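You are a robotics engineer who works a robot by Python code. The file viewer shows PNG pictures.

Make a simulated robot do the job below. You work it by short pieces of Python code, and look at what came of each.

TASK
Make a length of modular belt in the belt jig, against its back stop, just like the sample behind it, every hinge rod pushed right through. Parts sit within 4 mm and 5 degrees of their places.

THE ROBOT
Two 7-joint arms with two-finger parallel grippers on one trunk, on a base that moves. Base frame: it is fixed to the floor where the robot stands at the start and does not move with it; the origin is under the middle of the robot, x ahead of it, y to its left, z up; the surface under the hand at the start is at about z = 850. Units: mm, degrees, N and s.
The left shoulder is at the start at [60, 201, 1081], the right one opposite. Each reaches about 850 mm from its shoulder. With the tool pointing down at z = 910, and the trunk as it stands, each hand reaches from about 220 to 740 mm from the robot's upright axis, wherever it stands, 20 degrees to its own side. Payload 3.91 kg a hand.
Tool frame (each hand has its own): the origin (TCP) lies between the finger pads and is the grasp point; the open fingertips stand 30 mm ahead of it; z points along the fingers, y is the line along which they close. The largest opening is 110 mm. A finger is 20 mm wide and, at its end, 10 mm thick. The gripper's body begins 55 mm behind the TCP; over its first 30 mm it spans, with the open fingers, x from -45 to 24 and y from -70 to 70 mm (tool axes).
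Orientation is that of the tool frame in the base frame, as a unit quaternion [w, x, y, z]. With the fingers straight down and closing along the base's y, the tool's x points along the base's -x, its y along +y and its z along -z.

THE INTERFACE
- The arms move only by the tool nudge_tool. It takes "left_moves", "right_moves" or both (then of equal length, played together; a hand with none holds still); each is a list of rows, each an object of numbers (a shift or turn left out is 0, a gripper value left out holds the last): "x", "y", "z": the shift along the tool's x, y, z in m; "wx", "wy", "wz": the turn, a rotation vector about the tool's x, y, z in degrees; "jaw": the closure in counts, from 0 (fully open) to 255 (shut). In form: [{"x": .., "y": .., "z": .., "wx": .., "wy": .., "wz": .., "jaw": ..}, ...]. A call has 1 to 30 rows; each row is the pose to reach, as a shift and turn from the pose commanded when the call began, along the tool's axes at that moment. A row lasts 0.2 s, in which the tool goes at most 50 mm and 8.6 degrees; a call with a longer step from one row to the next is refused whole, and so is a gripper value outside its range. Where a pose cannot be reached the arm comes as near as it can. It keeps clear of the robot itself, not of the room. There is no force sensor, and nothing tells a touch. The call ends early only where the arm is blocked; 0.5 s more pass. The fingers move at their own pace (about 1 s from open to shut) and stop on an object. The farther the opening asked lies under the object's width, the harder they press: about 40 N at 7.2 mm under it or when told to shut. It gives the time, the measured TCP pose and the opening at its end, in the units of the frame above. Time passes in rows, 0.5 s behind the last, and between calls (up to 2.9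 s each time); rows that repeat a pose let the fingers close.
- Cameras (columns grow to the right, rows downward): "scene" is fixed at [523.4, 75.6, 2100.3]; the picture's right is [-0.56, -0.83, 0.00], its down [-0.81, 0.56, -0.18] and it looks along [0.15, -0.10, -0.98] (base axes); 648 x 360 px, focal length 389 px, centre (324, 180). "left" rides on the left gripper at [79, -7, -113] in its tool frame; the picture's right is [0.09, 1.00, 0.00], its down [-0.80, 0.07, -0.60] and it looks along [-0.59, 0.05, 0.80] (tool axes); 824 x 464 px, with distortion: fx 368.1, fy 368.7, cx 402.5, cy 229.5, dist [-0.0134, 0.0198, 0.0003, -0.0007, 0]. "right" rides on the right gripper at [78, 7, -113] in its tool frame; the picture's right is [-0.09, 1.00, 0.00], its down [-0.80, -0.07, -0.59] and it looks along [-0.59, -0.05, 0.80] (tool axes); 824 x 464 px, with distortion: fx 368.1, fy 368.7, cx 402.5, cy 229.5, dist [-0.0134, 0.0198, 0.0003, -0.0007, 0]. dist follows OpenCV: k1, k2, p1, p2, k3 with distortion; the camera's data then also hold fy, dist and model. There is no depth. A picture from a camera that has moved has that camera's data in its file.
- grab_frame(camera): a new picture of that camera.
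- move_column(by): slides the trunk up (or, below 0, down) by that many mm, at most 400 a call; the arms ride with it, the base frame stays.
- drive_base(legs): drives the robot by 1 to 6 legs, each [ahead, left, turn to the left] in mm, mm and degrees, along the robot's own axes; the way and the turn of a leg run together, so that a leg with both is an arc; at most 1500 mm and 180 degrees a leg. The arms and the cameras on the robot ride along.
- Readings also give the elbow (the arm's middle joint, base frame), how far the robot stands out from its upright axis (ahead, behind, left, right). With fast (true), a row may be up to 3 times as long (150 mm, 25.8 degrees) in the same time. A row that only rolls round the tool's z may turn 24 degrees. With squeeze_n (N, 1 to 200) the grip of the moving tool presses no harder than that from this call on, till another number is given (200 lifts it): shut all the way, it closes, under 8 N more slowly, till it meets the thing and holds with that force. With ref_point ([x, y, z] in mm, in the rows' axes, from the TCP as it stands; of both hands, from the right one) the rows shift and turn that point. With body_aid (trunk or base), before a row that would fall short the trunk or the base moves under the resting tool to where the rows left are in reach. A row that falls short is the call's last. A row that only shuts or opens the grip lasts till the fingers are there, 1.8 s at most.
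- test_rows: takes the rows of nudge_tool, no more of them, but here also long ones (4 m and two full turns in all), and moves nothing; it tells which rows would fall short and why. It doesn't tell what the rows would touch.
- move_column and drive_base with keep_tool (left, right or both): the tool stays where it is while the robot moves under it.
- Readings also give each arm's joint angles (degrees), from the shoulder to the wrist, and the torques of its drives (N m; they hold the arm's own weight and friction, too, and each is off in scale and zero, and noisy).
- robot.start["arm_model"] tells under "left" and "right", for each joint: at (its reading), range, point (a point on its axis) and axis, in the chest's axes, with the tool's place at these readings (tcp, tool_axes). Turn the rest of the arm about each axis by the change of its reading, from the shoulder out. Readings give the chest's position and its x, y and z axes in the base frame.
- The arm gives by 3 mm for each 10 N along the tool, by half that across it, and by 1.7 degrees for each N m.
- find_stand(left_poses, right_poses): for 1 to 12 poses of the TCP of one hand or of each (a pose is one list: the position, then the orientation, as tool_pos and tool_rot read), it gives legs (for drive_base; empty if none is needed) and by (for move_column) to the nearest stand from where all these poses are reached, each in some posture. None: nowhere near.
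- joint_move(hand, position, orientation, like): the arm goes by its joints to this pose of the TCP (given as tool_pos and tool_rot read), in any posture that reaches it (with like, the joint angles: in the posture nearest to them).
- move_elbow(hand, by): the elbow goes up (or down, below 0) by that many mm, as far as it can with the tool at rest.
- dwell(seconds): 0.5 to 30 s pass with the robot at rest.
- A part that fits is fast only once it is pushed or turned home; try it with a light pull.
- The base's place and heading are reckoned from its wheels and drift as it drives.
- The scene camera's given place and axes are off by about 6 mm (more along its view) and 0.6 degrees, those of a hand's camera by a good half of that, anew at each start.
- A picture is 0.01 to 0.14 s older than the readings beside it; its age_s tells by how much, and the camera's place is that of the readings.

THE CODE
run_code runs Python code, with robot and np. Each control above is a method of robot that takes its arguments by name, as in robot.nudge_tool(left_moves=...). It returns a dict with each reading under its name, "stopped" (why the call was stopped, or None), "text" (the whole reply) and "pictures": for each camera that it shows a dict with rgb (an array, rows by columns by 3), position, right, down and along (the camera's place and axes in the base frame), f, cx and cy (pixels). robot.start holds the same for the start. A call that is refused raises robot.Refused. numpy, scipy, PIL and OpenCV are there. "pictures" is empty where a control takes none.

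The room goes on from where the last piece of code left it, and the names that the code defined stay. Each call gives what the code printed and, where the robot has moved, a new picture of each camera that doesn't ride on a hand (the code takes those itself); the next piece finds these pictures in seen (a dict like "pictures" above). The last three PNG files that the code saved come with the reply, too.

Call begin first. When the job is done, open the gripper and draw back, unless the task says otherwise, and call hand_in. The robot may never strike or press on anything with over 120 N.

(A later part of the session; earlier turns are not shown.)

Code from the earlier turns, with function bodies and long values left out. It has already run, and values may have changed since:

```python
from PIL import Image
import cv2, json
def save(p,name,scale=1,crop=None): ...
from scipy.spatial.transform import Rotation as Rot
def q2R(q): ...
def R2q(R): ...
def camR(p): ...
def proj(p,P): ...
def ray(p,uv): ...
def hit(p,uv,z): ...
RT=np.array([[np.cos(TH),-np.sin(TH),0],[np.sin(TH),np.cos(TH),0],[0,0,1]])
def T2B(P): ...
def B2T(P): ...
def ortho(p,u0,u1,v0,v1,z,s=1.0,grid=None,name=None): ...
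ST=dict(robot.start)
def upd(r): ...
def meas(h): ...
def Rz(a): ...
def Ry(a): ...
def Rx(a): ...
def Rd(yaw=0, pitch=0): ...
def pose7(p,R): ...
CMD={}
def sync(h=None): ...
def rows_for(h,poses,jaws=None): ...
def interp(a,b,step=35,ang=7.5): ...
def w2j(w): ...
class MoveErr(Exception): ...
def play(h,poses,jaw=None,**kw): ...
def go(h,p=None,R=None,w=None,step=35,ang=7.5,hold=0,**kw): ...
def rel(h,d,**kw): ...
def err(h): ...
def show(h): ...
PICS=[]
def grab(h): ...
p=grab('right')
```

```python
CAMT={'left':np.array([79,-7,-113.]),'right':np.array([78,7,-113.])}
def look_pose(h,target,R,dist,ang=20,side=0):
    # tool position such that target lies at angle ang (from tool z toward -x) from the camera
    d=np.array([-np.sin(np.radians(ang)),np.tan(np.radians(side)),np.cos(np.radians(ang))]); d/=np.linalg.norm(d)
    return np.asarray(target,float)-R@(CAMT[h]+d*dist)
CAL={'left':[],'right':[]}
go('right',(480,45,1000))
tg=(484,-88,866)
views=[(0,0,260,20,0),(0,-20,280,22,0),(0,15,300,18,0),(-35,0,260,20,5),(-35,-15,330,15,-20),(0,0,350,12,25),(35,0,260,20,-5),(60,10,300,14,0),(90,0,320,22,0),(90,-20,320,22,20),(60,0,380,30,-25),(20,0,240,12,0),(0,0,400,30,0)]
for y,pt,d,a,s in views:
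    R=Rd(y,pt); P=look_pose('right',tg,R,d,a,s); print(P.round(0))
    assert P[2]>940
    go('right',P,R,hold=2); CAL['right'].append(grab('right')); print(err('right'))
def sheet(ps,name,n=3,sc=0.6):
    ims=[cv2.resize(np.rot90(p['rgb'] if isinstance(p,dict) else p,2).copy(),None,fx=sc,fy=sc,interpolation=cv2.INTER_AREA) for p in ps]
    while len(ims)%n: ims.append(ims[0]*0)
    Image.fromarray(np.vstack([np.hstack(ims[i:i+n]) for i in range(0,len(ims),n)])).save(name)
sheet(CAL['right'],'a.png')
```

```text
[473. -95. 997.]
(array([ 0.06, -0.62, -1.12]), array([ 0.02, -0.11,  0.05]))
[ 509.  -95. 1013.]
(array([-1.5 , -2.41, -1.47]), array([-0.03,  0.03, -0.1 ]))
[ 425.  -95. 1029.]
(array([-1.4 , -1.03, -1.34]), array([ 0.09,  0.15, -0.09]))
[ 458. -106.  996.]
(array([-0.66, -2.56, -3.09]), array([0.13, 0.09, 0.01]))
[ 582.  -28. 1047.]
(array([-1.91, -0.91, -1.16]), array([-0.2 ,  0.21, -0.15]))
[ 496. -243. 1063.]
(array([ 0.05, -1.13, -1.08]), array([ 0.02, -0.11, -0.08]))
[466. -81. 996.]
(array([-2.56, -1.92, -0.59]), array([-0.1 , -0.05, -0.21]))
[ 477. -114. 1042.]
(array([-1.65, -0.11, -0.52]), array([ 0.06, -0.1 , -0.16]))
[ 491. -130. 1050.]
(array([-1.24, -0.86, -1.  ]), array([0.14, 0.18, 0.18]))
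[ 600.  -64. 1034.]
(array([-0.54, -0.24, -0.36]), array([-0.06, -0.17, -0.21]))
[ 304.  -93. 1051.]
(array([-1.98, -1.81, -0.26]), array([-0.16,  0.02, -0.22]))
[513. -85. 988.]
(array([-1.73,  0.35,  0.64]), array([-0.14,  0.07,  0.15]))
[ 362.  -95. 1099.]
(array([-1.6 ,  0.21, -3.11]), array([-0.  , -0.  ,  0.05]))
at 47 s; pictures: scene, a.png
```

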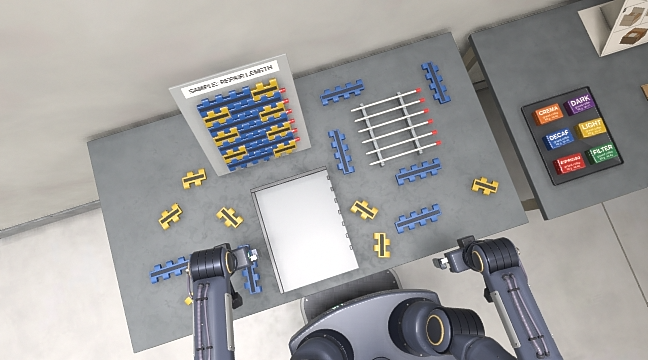

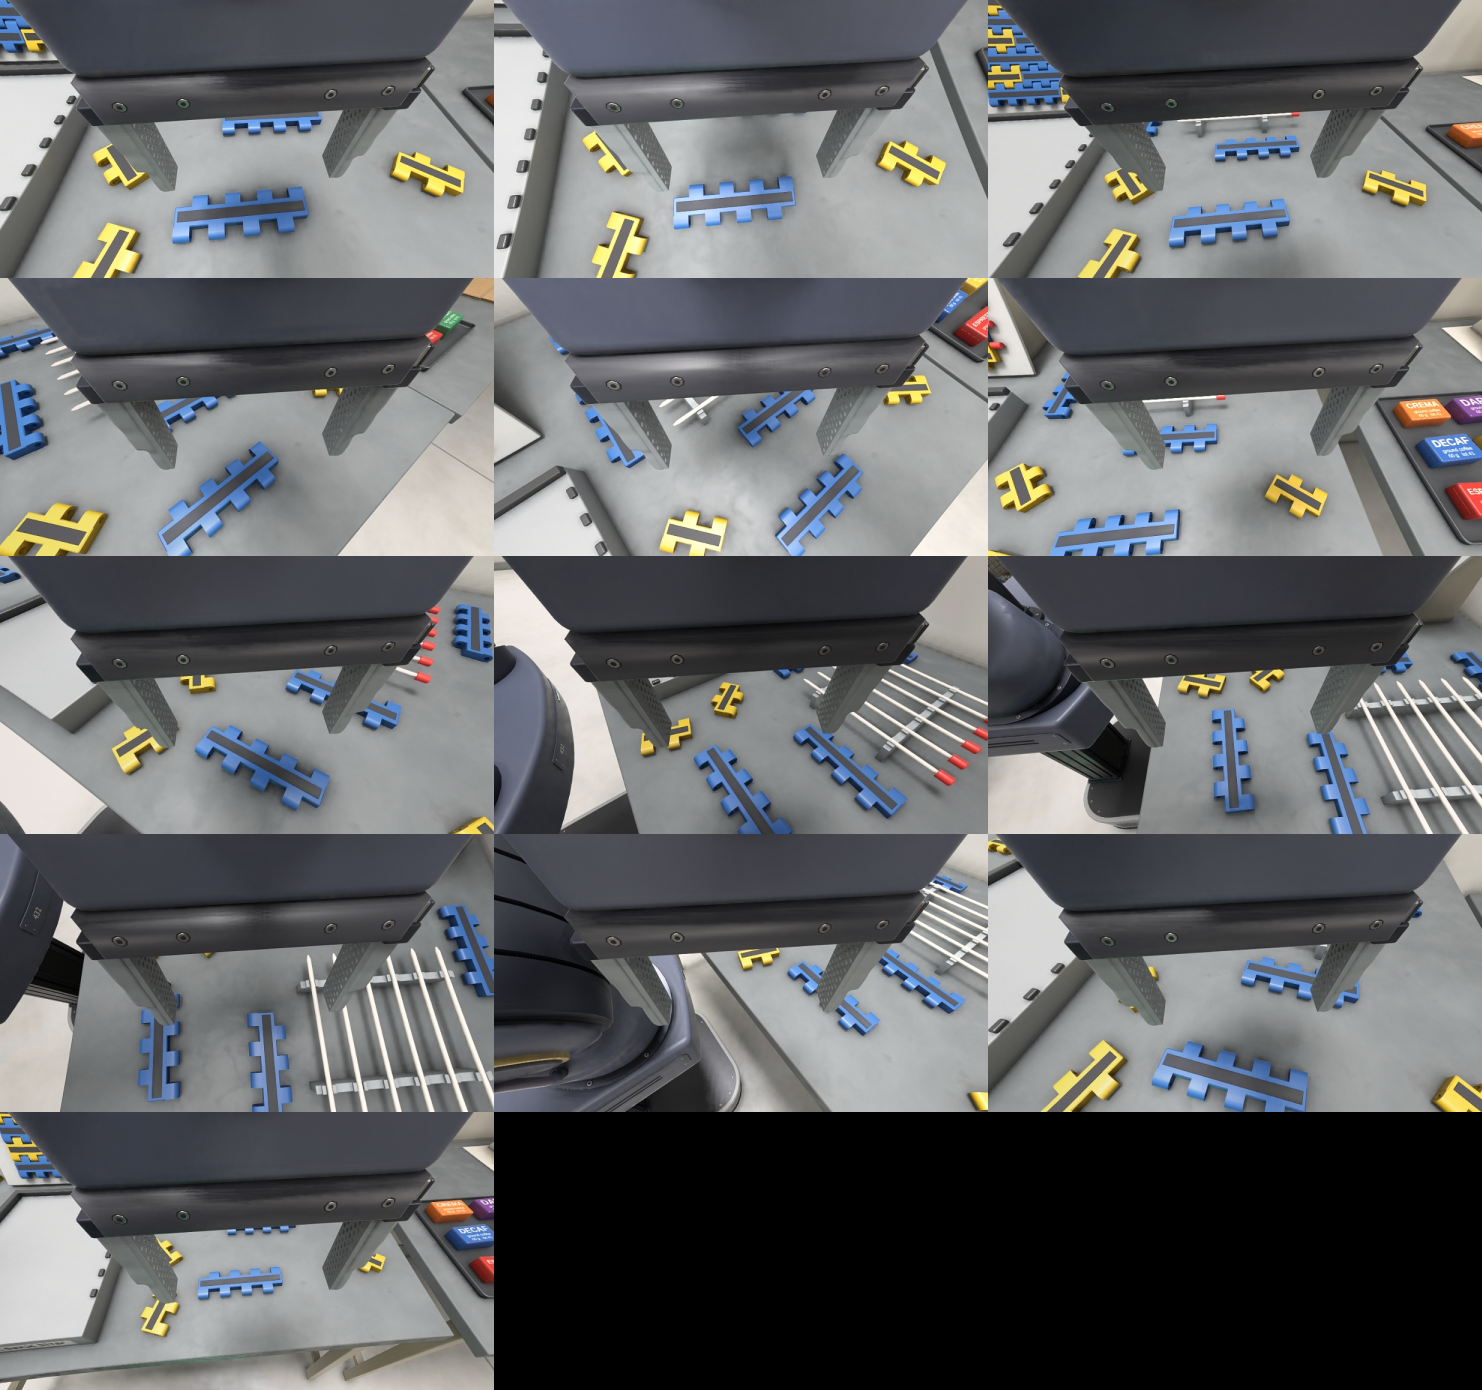

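```python
from scipy.optimize import least_squares
from scipy import ndimage as ndi
HE={'left':np.zeros(6),'right':np.zeros(6)}
def cam(p,he=None):
    Rn=RT.T@camR(p); C=B2T(p['position'])
    if p.get('hand','scene')!='scene':
        he=HE[p['hand']] if he is None else he
        C=C+Rn@he[:3]; Rn=Rn@Rot.from_rotvec(np.radians(he[3:])).as_matrix()
    if 'fix' in p and p['fix'] is not None:
        f=p['fix']; C=C+f[:3]; Rn=Rot.from_rotvec(np.radians(f[3:])).as_matrix()@Rn
    return C,Rn
def pc(p,c):
    x=c[...,0]/c[...,2]; y=c[...,1]/c[...,2]
    if 'dist' in p:
        k1,k2,p1,p2,k3=p['dist']; r2=x*x+y*y; f=1+k1*r2+k2*r2*r2
        x,y=x*f+2*p1*x*y+p2*(r2+2*x*x), y*f+p1*(r2+2*y*y)+2*p2*x*y
    uv=np.stack([p['f']*x+p['cx'],p.get('fy',p['f'])*y+p['cy']],-1)
    uv[c[...,2]<=5]=-1e4
    return uv
def pj(p,P,cm=None):
    C,Rn=cam(p) if cm is None else cm
    return pc(p,(np.asarray(P,float)-C)@Rn)
def rayT(p,uv,cm=None):
    C,Rn=cam(p) if cm is None else cm
    uv=np.asarray(uv,float).reshape(-1,2)
    K=np.array([[p['f'],0,p['cx']],[0,p.get('fy',p['f']),p['cy']],[0,0,1]])
    n=cv2.undistortPoints(uv.reshape(-1,1,2),K,np.array(p.get('dist',np.zeros(5)),float)).reshape(-1,2)
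    d=np.c_[n,np.ones(len(n))]@Rn.T
    return C,d/np.linalg.norm(d,axis=1,keepdims=True)
def hitT(p,uv,val,ax=2):
    C,d=rayT(p,uv); return np.squeeze(C+d*((val-C[ax])/d[:,ax])[:,None])
def ortho(p,u0,u1,v0,v1,z,s=1.0,grid=None,name=None):
    us=u1-np.arange(int((u1-u0)*s))/s; vs=v1-np.arange(int((v1-v0)*s))/s
    V,U=np.meshgrid(vs,us)
    uv=pj(p,np.stack([U,V,np.full_like(U,z)],-1)).astype(np.float32)
    im=cv2.remap(p['rgb'],uv[...,0],uv[...,1],cv2.INTER_CUBIC)
    if grid:
        ov=im.copy()
        gu=np.arange(np.ceil(u0/grid)*grid,u1,grid); gv=np.arange(np.ceil(v0/grid)*grid,v1,grid)
        for u in gu: y=int(round((u1-u)*s)); cv2.line(ov,(0,y),(im.shape[1],y),(255,0,255),1)
        for v in gv: x=int(round((v1-v)*s)); cv2.line(ov,(x,0),(x,im.shape[0]),(255,0,255),1)
        im=cv2.addWeighted(im,0.75,ov,0.25,0)
        for u in gu: cv2.putText(im,'%g'%u,(2,int(round((u1-u)*s))-2),0,0.4,(220,0,0),1)
        for v in gv: cv2.putText(im,'%g'%v,(int(round((v1-v)*s))+2,12),0,0.4,(220,0,0),1)
    if name: Image.fromarray(im).save(name)
    return im
ortho(CAL['right'][1],390,600,-190,110,865,4,10,'a.png');
ortho(CAL['right'][8],390,680,-240,110,865,3,10,'b.png');
```

```text
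at 47 s; pictures: a.png, b.png
```

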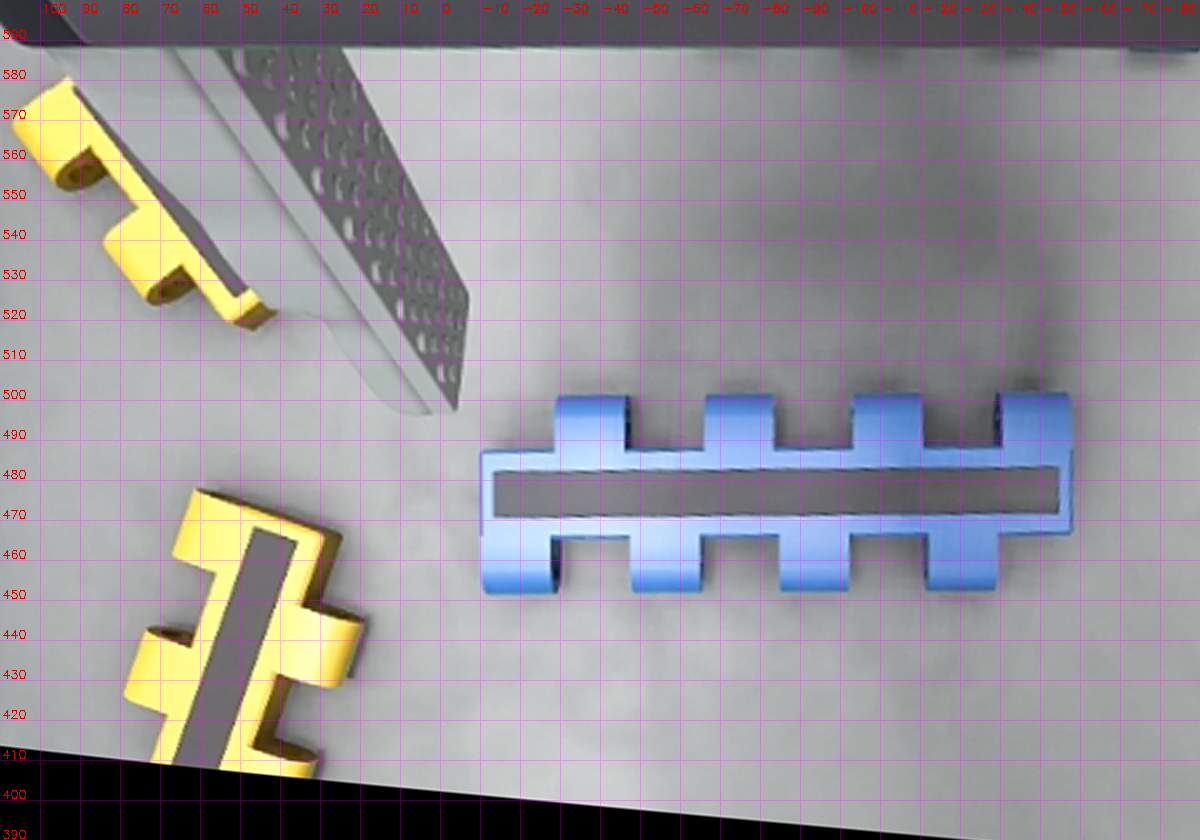

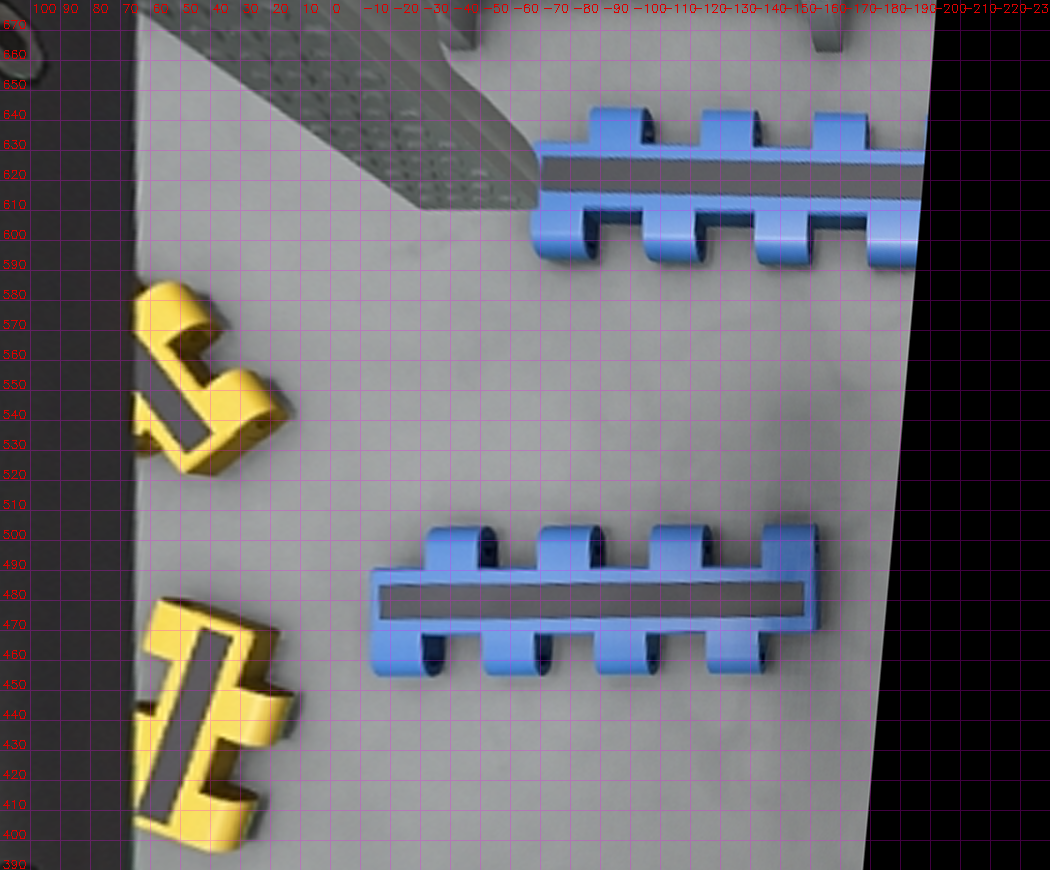

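```python
import itertools
def tool2cam(p):
    C,Rn=cam(p); 
    f=p.get('fix'); 
    if f is not None:
        p['fix']=None; C,Rn=cam(p); p['fix']=f
    t,R=p['tool']; return R.T@(C-t), R.T@Rn   # camera pos, rot in tool frame
def boxpts(x,y,z): return np.array(list(itertools.product(x,y,z)),float)
def gmask(p,dil=9):
    m=np.zeros(p['rgb'].shape[:2],np.uint8)
    if p['hand']=='scene': return m>0
    cm=tool2cam(p); w=p.get('w',110)/2
    boxes=[boxpts([-30,24],[-72,72],[-55,-85])]
    for s in(1,-1):
        boxes+= [boxpts([-10,10],[s*w,s*(w+10)],[30,0]),boxpts([-10,10],[s*w,s*(w+17)],[5,-55]),boxpts([-15,18],[s*w,s*(w+22)],[-45,-60])]
    for b in boxes:
        c=(b-cm[0])@cm[1]; uv=np.stack([p['f']*c[:,0]/c[:,2]+p['cx'],p['f']*c[:,1]/c[:,2]+p['cy']],1)
        cv2.fillConvexPoly(m,cv2.convexHull(np.clip(uv,-3000,3000).astype(np.int32)),1)
    cv2.fillConvexPoly(m,np.array([[20,464],[804,464],[700,330],[124,330]],np.int32),1)
    return cv2.dilate(m,np.ones((2*dil+1,2*dil+1),np.uint8))>0
def grab(h):
    r=robot.grab_frame(camera=h); p=r['pictures'][h]; p['hand']=h
    if h!='scene': p['tool']=meas(h); p['cmd']=CMD[h]; p['w']=ST[h+'_gripper_width']
    PICS.append(p); return p
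def chroma(p):
    if 'ch' not in p:
        a=p['rgb'].astype(np.float32); p['ch']=a.max(2)-a.min(2)
    return p['ch']
def samp(img,uv): return ndi.map_coordinates(img,[uv[...,1],uv[...,0]],order=1,mode='nearest')
def visible(p,uv,mask=None):
    if mask is None:
        if 'gm' not in p: p['gm']=gmask(p)
        mask=p['gm']
    H,W=mask.shape; ok=(uv[...,0]>4)&(uv[...,0]<W-5)&(uv[...,1]>4)&(uv[...,1]<H-5)
    x=np.clip(uv[...,0].round().astype(int),0,W-1); y=np.clip(uv[...,1].round().astype(int),0,H-1)
    return ok&~mask[y,x]
DIM=dict(Lb=141.5,Ly=67.0,W=11.5)
def m2w(m,loc):  # m=(u,v,z,yaw); local: a across (u at yaw 0), b along (v at yaw 0)
    return np.asarray(loc,float)@Rz(m[3]).T+np.array(m[:3])
def strip_samples(kind,step=3.0,dim=None):
    d=DIM if dim is None else dim
    L=d['L'+kind]/2; W=d['W']/2; P=[];N=[];E=[]
    for s in(1,-1):
        for b in np.linspace(-L+2,L-2,int(2*L/step)): P.append((s*W,b,0));N.append((s,0,0));E.append((0,s))
        for a in np.linspace(-W+1.8,W-1.8,6): P.append((a,s*L,0));N.append((0,s,0));E.append((1,s))
    return np.array(P),np.array(N,float),np.array(E)
def edge_search(p,img,P,N,rng=2.0,minc=20,cm=None,mask=None):
    # P,N world; search +-rng mm along N for the rising edge; returns pixels, ok
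    ts=np.linspace(-rng-0.8,rng+0.8,int((rng+0.8)*2/0.1)+1)
    uv=pj(p,P[:,None,:]+N[:,None,:]*ts[None,:,None],cm)
    ok=visible(p,uv,mask).all(1); pr=samp(img,uv)
    g=ndi.gaussian_filter1d(pr,3.5,axis=1,order=1,mode='nearest')
    k=g[:,8:-8].argmax(1)+8; ok&=(k>8)&(k<len(ts)-9)
    i=np.arange(len(P)); a,b,c=g[i,k-1],g[i,k],g[i,k+1]
    dk=np.clip(0.5*(a-c)/(a-2*b+c-1e-9),-1,1)
    con=pr[i,np.minimum(k+10,len(ts)-1)]-pr[i,np.maximum(k-10,0)]; ok&=con>minc
    t=ts[k]+dk*(ts[1]-ts[0])
    return pj(p,P+N*t[:,None],cm),ok,t
def coarse(p,kind,m,rng=9,yr=4,ys=2):
    P,N,E=strip_samples(kind); ch=cv2.GaussianBlur(chroma(p),(0,0),1.0); best=(-1e9,None)
    g=np.arange(-rng,rng+.1,1.0); D=np.array([(a,b,0) for a in g for b in g])
    wt=np.where(E[:,0]==1,2.5,1)
    for dy in np.arange(-yr,yr+.1,ys):
        mm=(m[0],m[1],m[2],m[3]+dy); A=m2w(mm,P+N*1.8);B=m2w(mm,P-N*1.8)
        ua=pj(p,A[None]+D[:,None]);ub=pj(p,B[None]+D[:,None]); v=visible(p,ua)&visible(p,ub)
        sc=((np.minimum(samp(ch,ua),90)-2*samp(ch,ub))*v*wt).sum(1); k=sc.argmax()
        if sc[k]>best[0]: best=(sc[k],np.array([m[0]+D[k,0],m[1]+D[k,1],m[2],mm[3]]))
    return best[1]
def strip_obs(p,kind,m,rng=2.0):
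    P,N,E=strip_samples(kind); uv,ok,t=edge_search(p,chroma(p),m2w(m,P),N@Rz(m[3]).T,rng)
    return uv[ok],E[ok]
def strip_res(p,kind,m,uv,E,cm=None,dim=None):
    d=DIM if dim is None else dim
    C,dr=rayT(p,uv,cm); X=C+dr*((m[2]-C[2])/dr[:,2])[:,None]; l=(X-np.array(m[:3]))@Rz(m[3])
    return np.where(E[:,0]==0,l[:,0]*E[:,1]-d['W']/2,l[:,1]*E[:,1]-d['L'+kind]/2)
def fit_strip(p,kind,m,rng=9,yr=4,freez=False):
    m=np.array(m,float)
    if rng: m=coarse(p,kind,m,rng,yr)
    for r in(2.2,1.2):
        uv,E=strip_obs(p,kind,m,r)
        if len(uv)<12 or (E[:,0]==1).sum()<3: return None
        f=lambda x: strip_res(p,kind,(x[0],x[1],x[3] if freez else m[2],x[2]),uv,E)
        s=least_squares(f,[m[0],m[1],m[3]]+([m[2]] if freez else []),loss='soft_l1',f_scale=0.2)
        m=np.array([s.x[0],s.x[1],s.x[3] if freez else m[2],s.x[2]])
    return dict(m=m,uv=uv,E=E,rms=float(np.sqrt(np.mean(s.fun**2))),n=len(uv),ends=[int(((E[:,0]==1)&(E[:,1]==k)).sum()) for k in(1,-1)])
MODS={'b1':('b',(478,-85,865,0.5)),'b2':('b',(621,-141,865,-1)),'y1':('y',(435,52,865,72)),'y2':('y',(556,67,865,-52)),'y3':('y',(510,-328,865,-32))}
OBS=[]
for i,p in enumerate(CAL['right']):
    for n,(k,m) in MODS.items():
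        f=fit_strip(p,k,m,9,8)
        if f and f['n']>25 and f['rms']<0.6:
            OBS.append((i,n,f)); print(i,n,f['m'].round(1),f['n'],f['ends'],round(f['rms'],2))
p=CAL['right'][0]; im=p['rgb'].copy(); im[gmask(p,0),0]=200; save(np.rot90(im,2).copy(),'a.png',1.3)
```

```text
0 b1 [ 4.774e+02 -8.450e+01  8.650e+02  5.000e-01] 106 [6, 6] 0.07
0 y1 [435.2  51.7 865.   70.9] 33 [0, 6] 0.1
0 y3 [ 508.2 -321.7  865.   -36.8] 56 [6, 6] 0.22
1 b1 [ 4.77e+02 -8.41e+01  8.65e+02  4.00e-01] 106 [6, 6] 0.15
1 y1 [434.8  52.2 865.   70.9] 45 [0, 6] 0.18
1 y3 [ 507.6 -320.8  865.   -37. ] 56 [6, 6] 0.28
2 b1 [ 4.765e+02 -8.370e+01  8.650e+02  5.000e-01] 106 [6, 6] 0.1
2 b2 [ 616.3 -137.6  865.    -1.3] 106 [6, 6] 0.43
2 y1 [434.5  52.5 865.   70.8] 35 [0, 6] 0.06
2 y3 [ 507.  -321.1  865.   -36.9] 56 [6, 6] 0.22
3 b1 [ 4.768e+02 -8.250e+01  8.650e+02  4.000e-01] 106 [6, 6] 0.11
3 y2 [554.7  68.3 865.  -52. ] 56 [6, 6] 0.16
4 b1 [ 4.784e+02 -8.220e+01  8.650e+02  5.000e-01] 106 [6, 6] 0.08
4 b2 [ 619.1 -136.3  865.    -1.5] 67 [6, 0] 0.08
4 y2 [556.3  69.1 865.  -52.1] 51 [5, 4] 0.59
5 b1 [ 4.777e+02 -8.540e+01  8.650e+02  5.000e-01] 106 [6, 6] 0.17
5 b2 [ 618.5 -139.9  865.    -1.2] 51 [0, 6] 0.21
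5 y2 [556.1  66.6 865.  -52.1] 56 [6, 6] 0.19
5 y3 [ 508.6 -324.3  865.   -36.8] 56 [6, 6] 0.08
6 b1 [ 4.763e+02 -8.580e+01  8.650e+02  6.000e-01] 106 [6, 6] 0.12
6 b2 [ 615.6 -139.   865.    -1.3] 53 [5, 6] 0.35
7 b1 [ 4.768e+02 -8.760e+01  8.650e+02  6.000e-01] 91 [6, 0] 0.06
7 b2 [ 616.4 -140.7  865.    -1.2] 103 [6, 6] 0.22
8 b1 [ 4.80e+02 -8.72e+01  8.65e+02  4.00e-01] 106 [6, 6] 0.12
8 y1 [437.9  48.9 865.   70.8] 33 [0, 6] 0.23
9 b1 [ 4.797e+02 -8.710e+01  8.650e+02  4.000e-01] 61 [0, 6] 0.1
9 b2 [ 620.7 -140.8  865.    -1.4] 82 [6, 0] 0.09
10 b1 [ 4.745e+02 -8.630e+01  8.650e+02  5.000e-01] 57 [6, 6] 0.21
10 b2 [ 614.2 -139.7  865.    -1.2] 75 [0, 6] 0.14
11 b1 [ 4.764e+02 -8.430e+01  8.650e+02  5.000e-01] 106 [6, 6] 0.18
11 b2 [ 615.6 -138.4  865.    -1.3] 58 [6, 0] 0.15
11 y1 [434.3  50.9 865.   70.9] 44 [0, 6] 0.11
12 b1 [ 4.747e+02 -8.460e+01  8.650e+02  4.000e-01] 106 [6, 6] 0.25
12 y1 [433.3  51.4 865.   70.9] 29 [6, 0] 0.17
at 47 s; pictures: a.png
```

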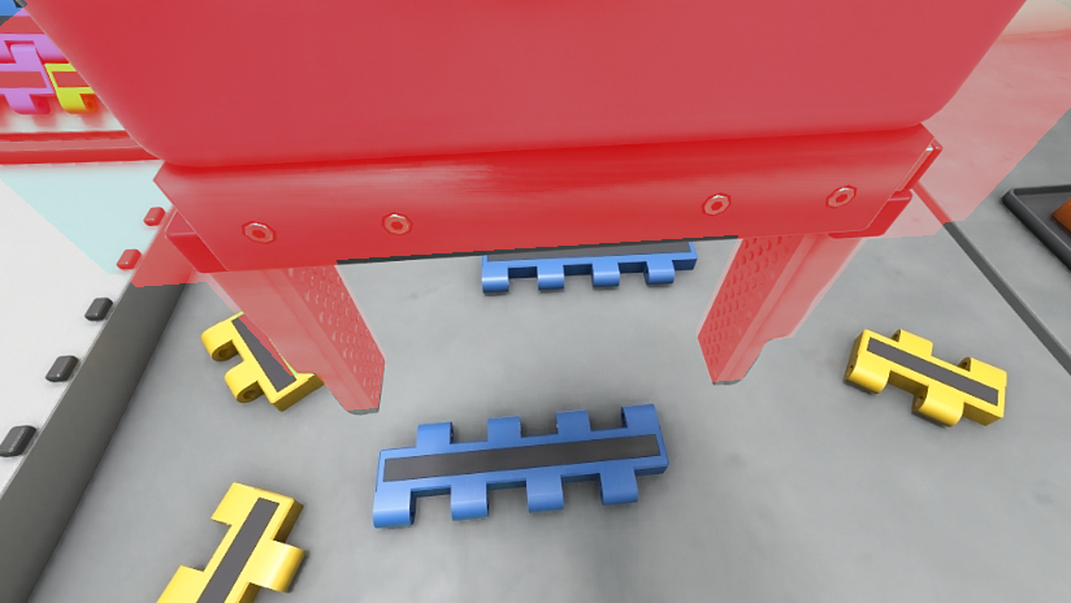

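```python
np.set_printoptions(suppress=True,linewidth=200)
def bundle(h,pics,OBS,MODS,sp=0.6,sr=0.1,fitdim=True,verbose=True):
    names=sorted({n for _,n,_ in OBS}); nv=len(pics)
    def unpack(x):
        he=x[:6]; z=x[6]; dim=dict(Lb=x[7],Ly=x[8],W=x[9]); ms={n:(x[10+3*j],x[11+3*j],z,x[12+3*j]) for j,n in enumerate(names)}
        return he,dim,ms,x[10+3*len(names):].reshape(nv,6)
    def f(x):
        he,dim,ms,fx=unpack(x); out=[]; cms=[]
        for i,p in enumerate(pics):
            C,Rn=cam(p,he); t=p['tool'][0]; dR=Rot.from_rotvec(np.radians(fx[i,3:])).as_matrix()
            cms.append((t+fx[i,:3]+dR@(C-t),dR@Rn))
        for i,n,o in OBS:
            out.append(strip_res(pics[i],MODS[n][0],ms[n],o['uv'],o['E'],cms[i],dim)/0.3)
        out+= [fx[:,:3].ravel()/sp,fx[:,3:].ravel()/sr,he[:3]/4,he[3:]/0.4]
        if not fitdim: out.append((x[7:10]-[DIM['Lb'],DIM['Ly'],DIM['W']])/0.02)
        return np.concatenate(out)
    x0=np.r_[HE[h],865,DIM['Lb'],DIM['Ly'],DIM['W'],np.concatenate([[ [o for _,nn,o in OBS if nn==n][0]['m'][k] for k in(0,1,3)] for n in names]),np.zeros(6*nv)]
    s=least_squares(f,x0,loss='soft_l1',max_nfev=30)
    cov=np.linalg.inv(s.jac.T@s.jac); he,dim,ms,fx=unpack(s.x)
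    if verbose:
        print('he',he.round(2),'sd',np.sqrt(np.diag(cov))[:10].round(2)); print(dim); print({k:np.round(v,2) for k,v in ms.items()})
        print('edge rms',0.3*np.sqrt(np.mean(s.fun[:-6*nv-9]**2)))
        for i,p in enumerate(pics):
            e=''
            if 'cmd' in p: e=(p['cmd'][0]-p['tool'][0]).round(2)
            print(fx[i].round(2),e)
    return he,dim,ms,fx
OBSR=[o for o in OBS if o[2]['rms']<0.5]
he,dim,ms,fx=bundle('right',CAL['right'],OBSR,MODS)
```

```text
he [ 0.15  1.09 -0.76 -0.25 -0.08  0.  ] sd [0.45 0.71 1.14 0.06 0.08 0.11 1.09 0.35 0.18 0.03]
{'Lb': np.float64(142.85232264400426), 'Ly': np.float64(67.19047485433504), 'W': np.float64(11.616599309642009)}
{'b1': array([479.26, -84.44, 863.4 ,   0.44]), 'b2': array([ 621.26, -139.02,  863.4 ,   -1.41]), 'y1': array([436.95,  53.06, 863.4 ,  70.91]), 'y2': array([558.21,  68.4 , 863.4 , -52.05]), 'y3': array([ 510.12, -324.64,  863.4 ,  -37.01])}
edge rms 0.14635865706629922
[-0.55  0.33 -0.6   0.01  0.01 -0.06] 
[ 0.04  0.07  0.66 -0.05 -0.02 -0.01] 
[-0.11 -0.5  -0.83  0.03  0.03  0.04] 
[ 0.23 -0.41  0.16  0.03 -0.03  0.01] 
[-0.    0.12 -0.42 -0.01  0.02  0.03] 
[-0.85  0.47 -1.43  0.03 -0.03 -0.01] 
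[ 0.03  0.29  0.24 -0.02 -0.14 -0.04] 
[ 0.39  0.    0.74 -0.03 -0.06 -0.01] 
[-0.99 -0.03 -0.51 -0.06  0.01  0.07] 
[-0.02  0.09 -0.16  0.   -0.01 -0.03] 
[ 0.41 -0.31  0.29 -0.03 -0.01  0.03] 
[ 0.65 -0.75  1.03  0.02  0.03 -0.04] 
[ 0.15  0.35  0.32  0.04 -0.04  0.04]
at 47 s; pictures: none, as the robot has not moved
```

```python
HE['right']=he; DIM.update({k:float(v) for k,v in dim.items()}); ZT=863.4
for n,m in ms.items(): MODS[n]=(MODS[n][0],m)
tg=(510,560,864)
views=[(0,0,300,18,0),(0,-20,300,22,0),(0,15,320,18,0),(35,0,300,20,5),(35,-15,330,15,20),(0,0,350,12,-25),(-35,0,280,20,-5),(-60,10,320,18,0),(-90,0,340,22,0),(-90,-20,340,22,-10),(-20,0,260,12,0),(0,0,400,26,0),(0,0,280,16,20)]
for y,pt,d,a,s in views:
    R=Rd(y,pt); P=look_pose('left',tg,R,d,a,s)
    assert P[2]>960
    go('left',P,R,hold=2); CAL['left'].append(grab('left'))
sheet(CAL['left'],'a.png')
MODS.update({'b3':('b',(565,692,ZT,0)),'b4':('b',(490,467,ZT,86)),'y4':('y',(440,645,ZT,-62)),'y5':('y',(665,485,ZT,-60)),'y6':('y',(726,663,ZT,25))})
OBSL=[]
for i,p in enumerate(CAL['left']):
    for n in ['b3','b4','y4','y5','y6']:
        k,m=MODS[n]; f=fit_strip(p,k,m,9,8)
        if f and f['n']>25 and f['rms']<0.5:
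            OBSL.append((i,n,f)); print(i,n,f['m'].round(1),f['n'],f['ends'],round(f['rms'],2))
```

```text
0 b3 [571.3 691.9 863.4  -0.3] 48 [0, 6] 0.14
0 y4 [443.2 646.6 863.4 -61. ] 35 [6, 0] 0.05
1 b3 [572.1 692.9 863.4   0.1] 36 [0, 6] 0.1
1 y4 [443.5 646.9 863.4 -60.7] 53 [6, 3] 0.27
2 b3 [570.3 692.4 863.4  -0.1] 66 [6, 6] 0.23
2 b4 [494.6 466.8 863.4  84. ] 81 [0, 3] 0.11
2 y4 [442.8 646.7 863.4 -61. ] 40 [6, 0] 0.06
2 y5 [668.6 480.9 863.4 -61.2] 56 [6, 6] 0.31
3 b3 [574.4 692.7 863.4  -0.2] 67 [0, 6] 0.1
3 b4 [498.9 466.2 863.4  84.2] 62 [0, 6] 0.1
3 y4 [445.1 646.3 863.4 -60.8] 44 [0, 6] 0.14
4 b4 [497.3 467.  863.4  84.4] 47 [0, 6] 0.06
4 y4 [444.9 646.1 863.4 -60.6] 56 [6, 6] 0.22
4 y5 [671.8 482.3 863.4 -61.2] 56 [6, 6] 0.25
5 b3 [570.4 691.3 863.4  -0.2] 106 [6, 6] 0.32
5 b4 [495.1 463.7 863.4  84.2] 53 [0, 6] 0.13
6 b3 [569.1 695.  863.4  -0.3] 106 [6, 6] 0.29
6 b4 [493.1 467.7 863.4  84.3] 54 [0, 3] 0.1
7 b3 [570.6 695.5 863.4  -0.5] 49 [0, 6] 0.07
7 b4 [492.3 469.  863.4  84.4] 98 [6, 5] 0.4
7 y5 [668.4 484.5 863.4 -61.1] 56 [6, 6] 0.37
7 y6 [732.  666.  863.4  18.9] 56 [6, 6] 0.23
8 b3 [572.2 697.7 863.4  -0.6] 31 [0, 6] 0.08
8 y4 [442.  651.5 863.4 -61.1] 27 [0, 6] 0.09
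8 y6 [734.7 667.6 863.4  18.8] 35 [0, 6] 0.06
9 b3 [571.  698.3 863.4  -0.3] 30 [0, 6] 0.1
9 b4 [495.1 471.5 863.4  84.4] 72 [0, 6] 0.13
9 y5 [669.4 486.7 863.4 -61.2] 38 [0, 6] 0.1
9 y6 [734.1 668.3 863.4  18.9] 35 [0, 6] 0.08
10 b3 [570.1 693.7 863.4  -0.4] 106 [6, 6] 0.28
10 b4 [494.  467.  863.4  84.2] 69 [0, 4] 0.09
11 b3 [571.4 691.3 863.4  -0.1] 65 [0, 6] 0.3
11 b4 [494.8 465.4 863.4  84.2] 106 [6, 6] 0.31
11 y4 [443.3 645.1 863.4 -60.9] 56 [6, 6] 0.16
12 b3 [571.6 693.8 863.4  -0.2] 96 [6, 3] 0.16
12 b4 [496.3 467.3 863.4  84.2] 77 [0, 6] 0.1
12 y4 [443.7 647.7 863.4 -61.1] 26 [6, 0] 0.06
at 70 s; pictures: scene, a.png
```

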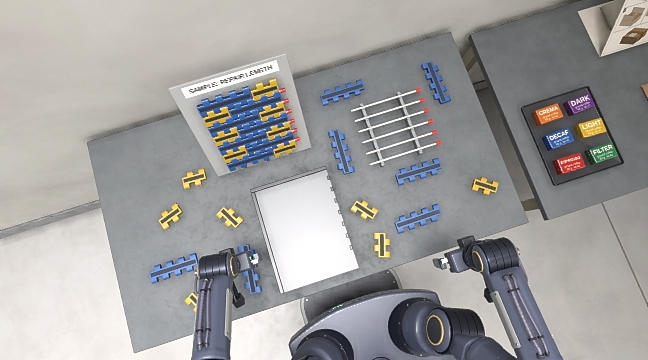

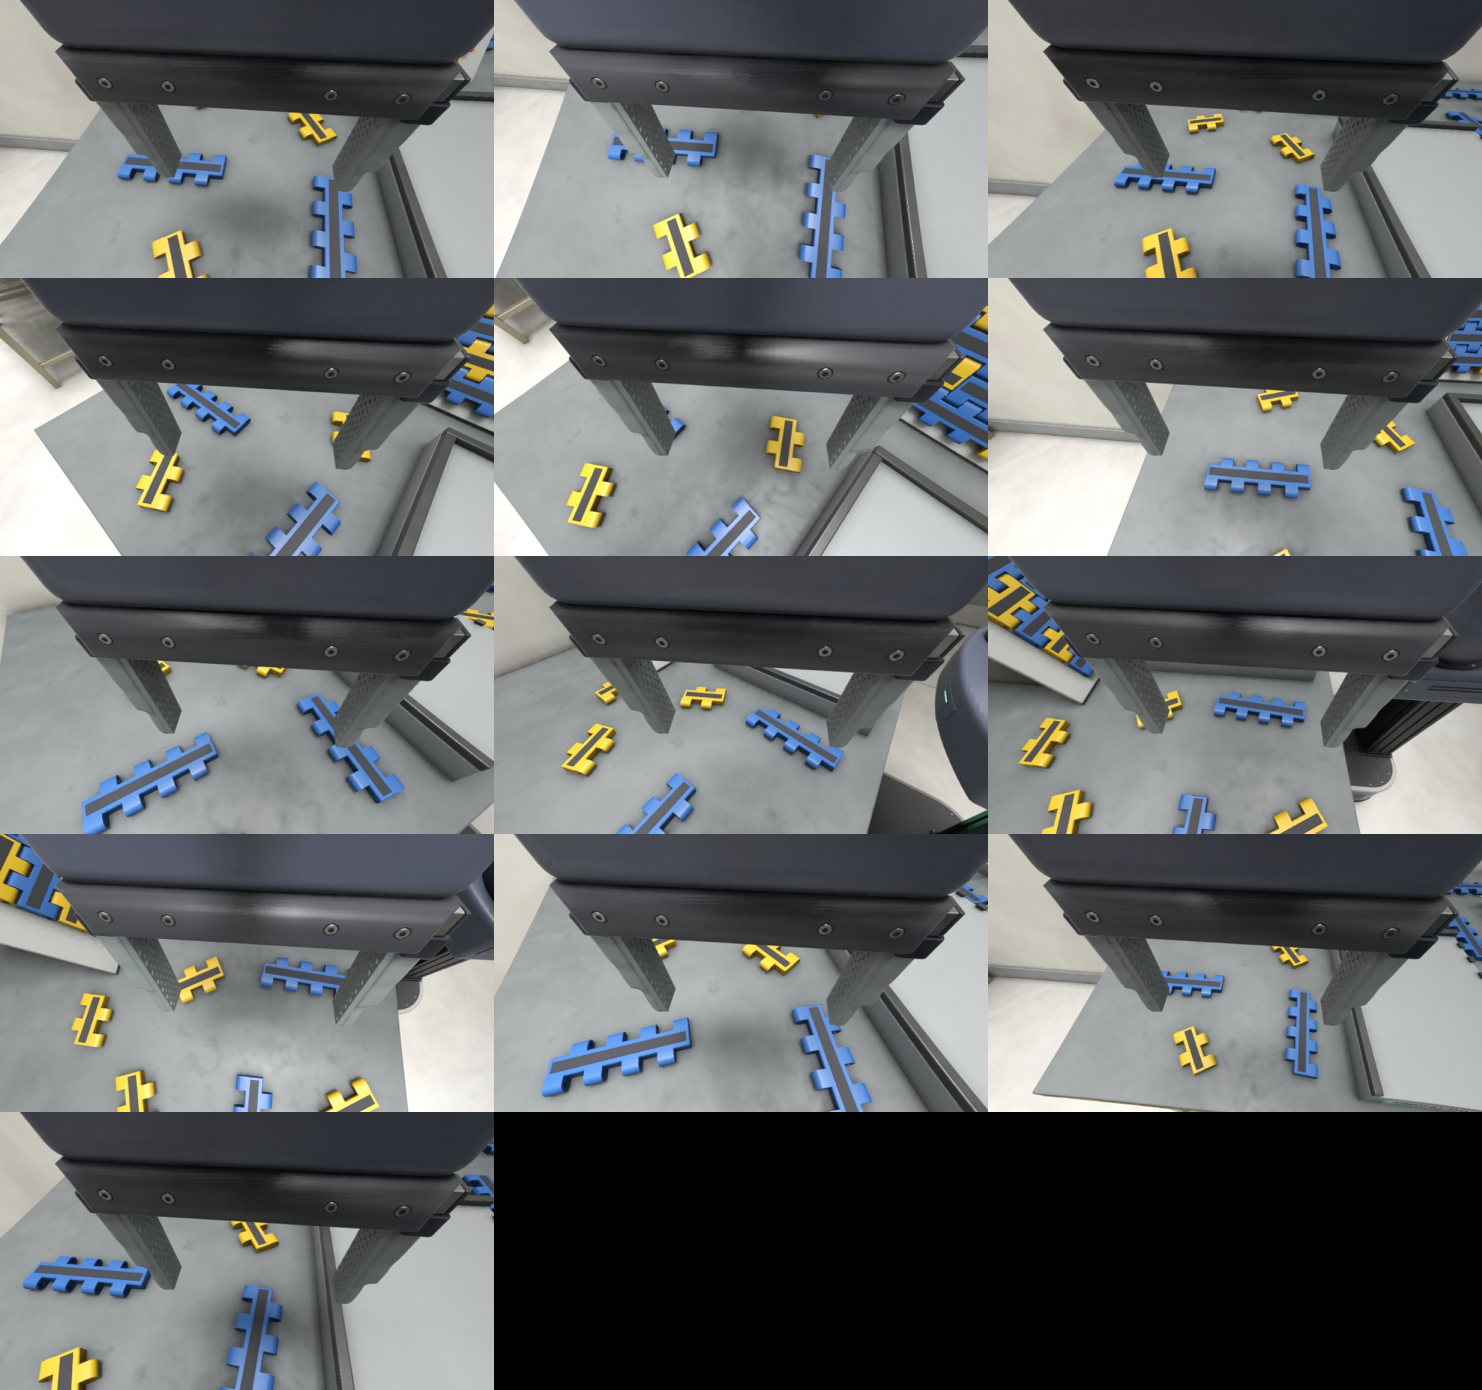

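```python
heL,dimL,msL,fxL=bundle('left',CAL['left'],OBSL,MODS)
HE['left']=heL
for n,m in msL.items(): MODS[n]=(MODS[n][0],m)
JL=[]
for P,R in [((520,300,1060),Rd(0,-10)),((680,270,1060),Rd(0,-15)),((690,330,1000),Rd(0,0)),((640,290,1150),Rd(0,35))]:
    go('left',P,R,hold=2); JL.append(grab('left'))
for i,n in zip((1,2,3),'abc'): save(np.rot90(JL[i]['rgb'],2).copy(),n+'.png',1.6)
go('left',(450,520,1080),Rd(0,0))
```

```text
he [ 0.23  0.23  5.58 -0.18  0.45  0.04] sd [0.51 0.81 1.37 0.06 0.1  0.13 1.16 0.45 0.22 0.04]
{'Lb': np.float64(142.8231000967097), 'Ly': np.float64(66.99096488006559), 'W': np.float64(11.488062491453391)}
{'b3': array([573.09, 694.5 , 863.99,  -0.18]), 'b4': array([497.75, 470.58, 863.99,  84.38]), 'y4': array([446.42, 647.78, 863.99, -60.59]), 'y5': array([670.79, 485.63, 863.99, -61.17]), 'y6': array([733.53, 664.83, 863.99,  19.24])}
edge rms 0.14466531559581347
[ 0.23  0.17  0.02  0.01 -0.03  0.1 ] [ 1.86 -0.3   0.42]
[-0.12 -0.21 -0.27  0.    0.06 -0.06] [1.8  0.63 2.11]
[ 0.04 -1.07  0.21  0.13 -0.08  0.09] [1.49 1.18 1.57]
[-0.17 -0.57 -0.55 -0.02  0.08 -0.03] [1.27 1.49 0.04]
[-0.14 -0.56  1.02 -0.02  0.03 -0.09] [ 0.49  1.88 -0.2 ]
[ 0.1  -0.11  1.01 -0.04  0.03 -0.1 ] [ 2.08 -0.01  0.98]
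[1.21 0.08 0.72 0.   0.02 0.03] [1.81 0.77 0.21]
[-0.04  0.37 -1.06  0.02 -0.07 -0.05] [-0.07  0.24  0.58]
[-0.45 -0.23 -1.38 -0.02 -0.01  0.07] [1.74 1.36 0.34]
[-0.59 -0.05 -0.24 -0.05  0.04  0.04] [2.27 0.04 0.03]
[ 0.44  0.94  0.97 -0.07  0.03  0.09] [1.13 0.87 1.22]
[ 0.24  0.63 -0.23 -0.1  -0.03  0.  ] [ 1.35 -0.34 -0.38]
[-0.24  0.6  -0.06  0.03 -0.02 -0.02] [ 0.82 -0.02  0.52]
at 81 s; pictures: scene, a.png, b.png, c.png
```

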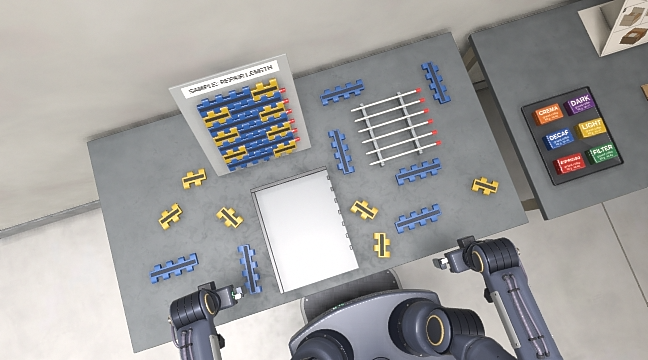

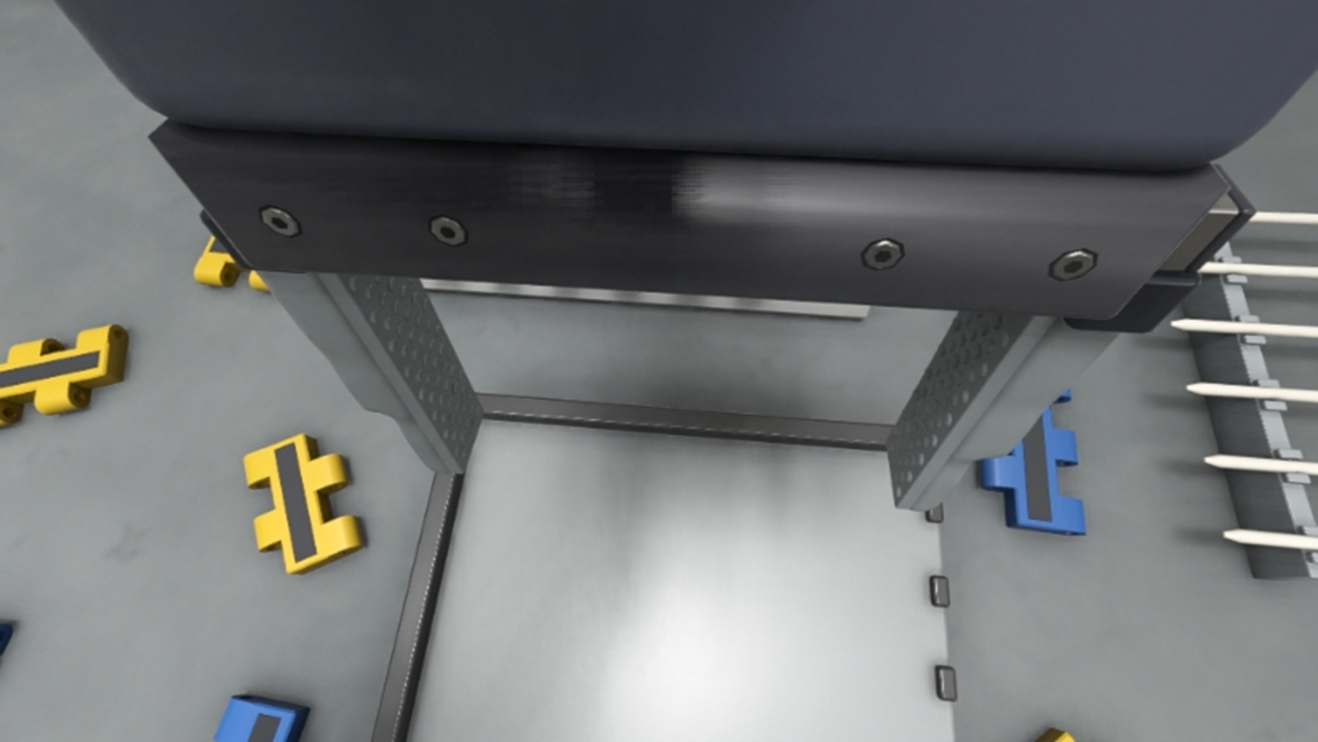

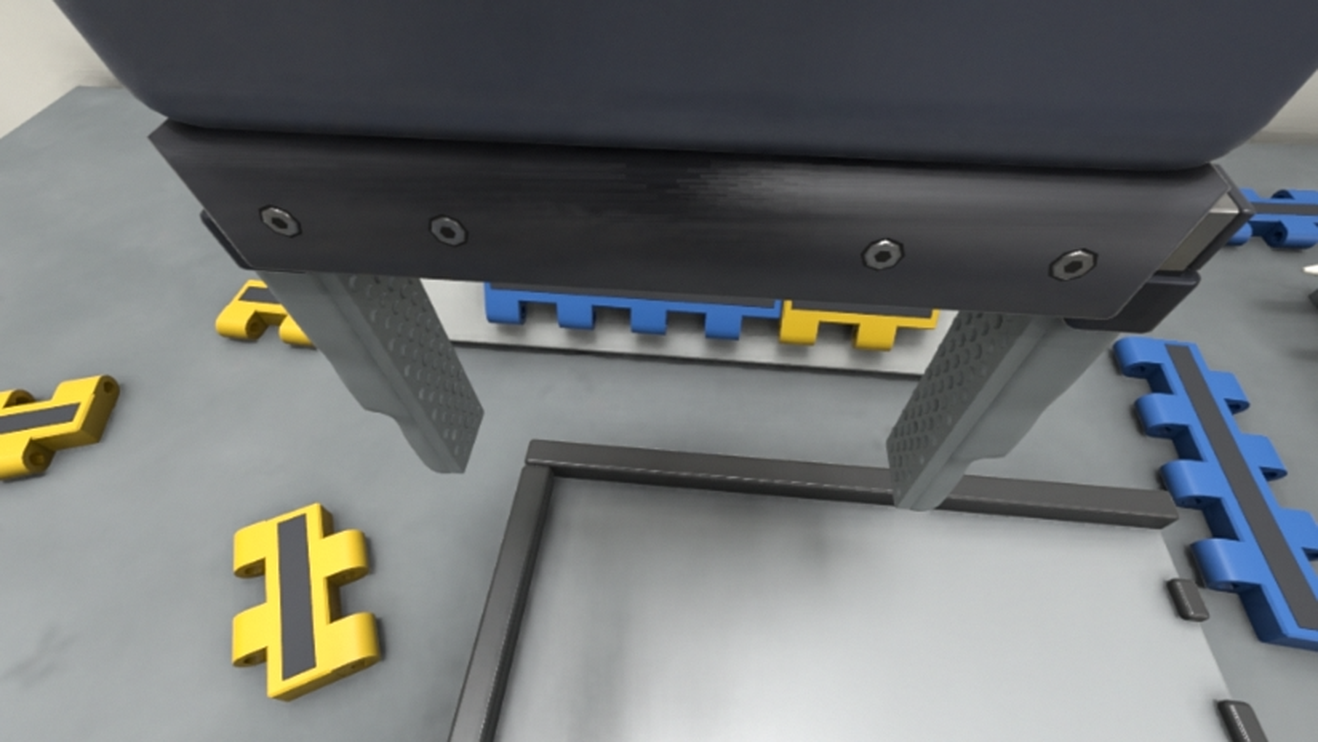

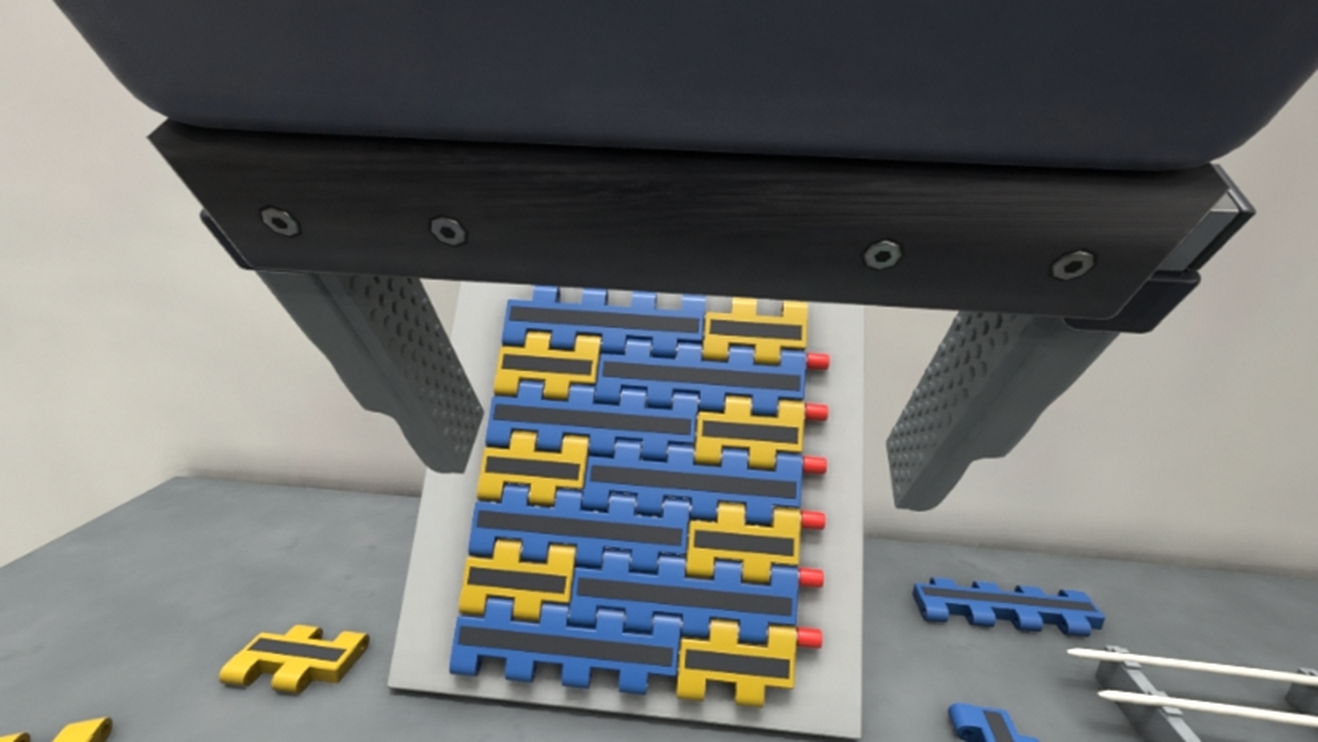

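```python
JR=[]
for P,R in [((480,60,1040),Rd(0,0)),((520,230,1060),Rd(0,-10)),((680,230,1060),Rd(0,-15)),((670,150,1000),Rd(0,0)),((620,60,980),Rd(70,10)),((500,60,980),Rd(70,10))]:
    go('right',P,R,hold=2); JR.append(grab('right'))
a=np.hstack([ortho(p,560,760,110,420,890,2.3,10) for p in (JR[2],JL[1])]); b=np.hstack([ortho(p,560,760,110,420,890,2.3,10) for p in (JR[3],JL[2])])
save(np.vstack([a,b]),'a.png')
save(np.rot90(JR[4]['rgb'],2).copy(),'b.png',1.6)
a=np.hstack([ortho(p,370,620,110,420,890,2.3,10) for p in (JR[1],JL[0])]); save(a,'c.png')
```

```text
at 92 s; pictures: scene, a.png, b.png, c.png
```

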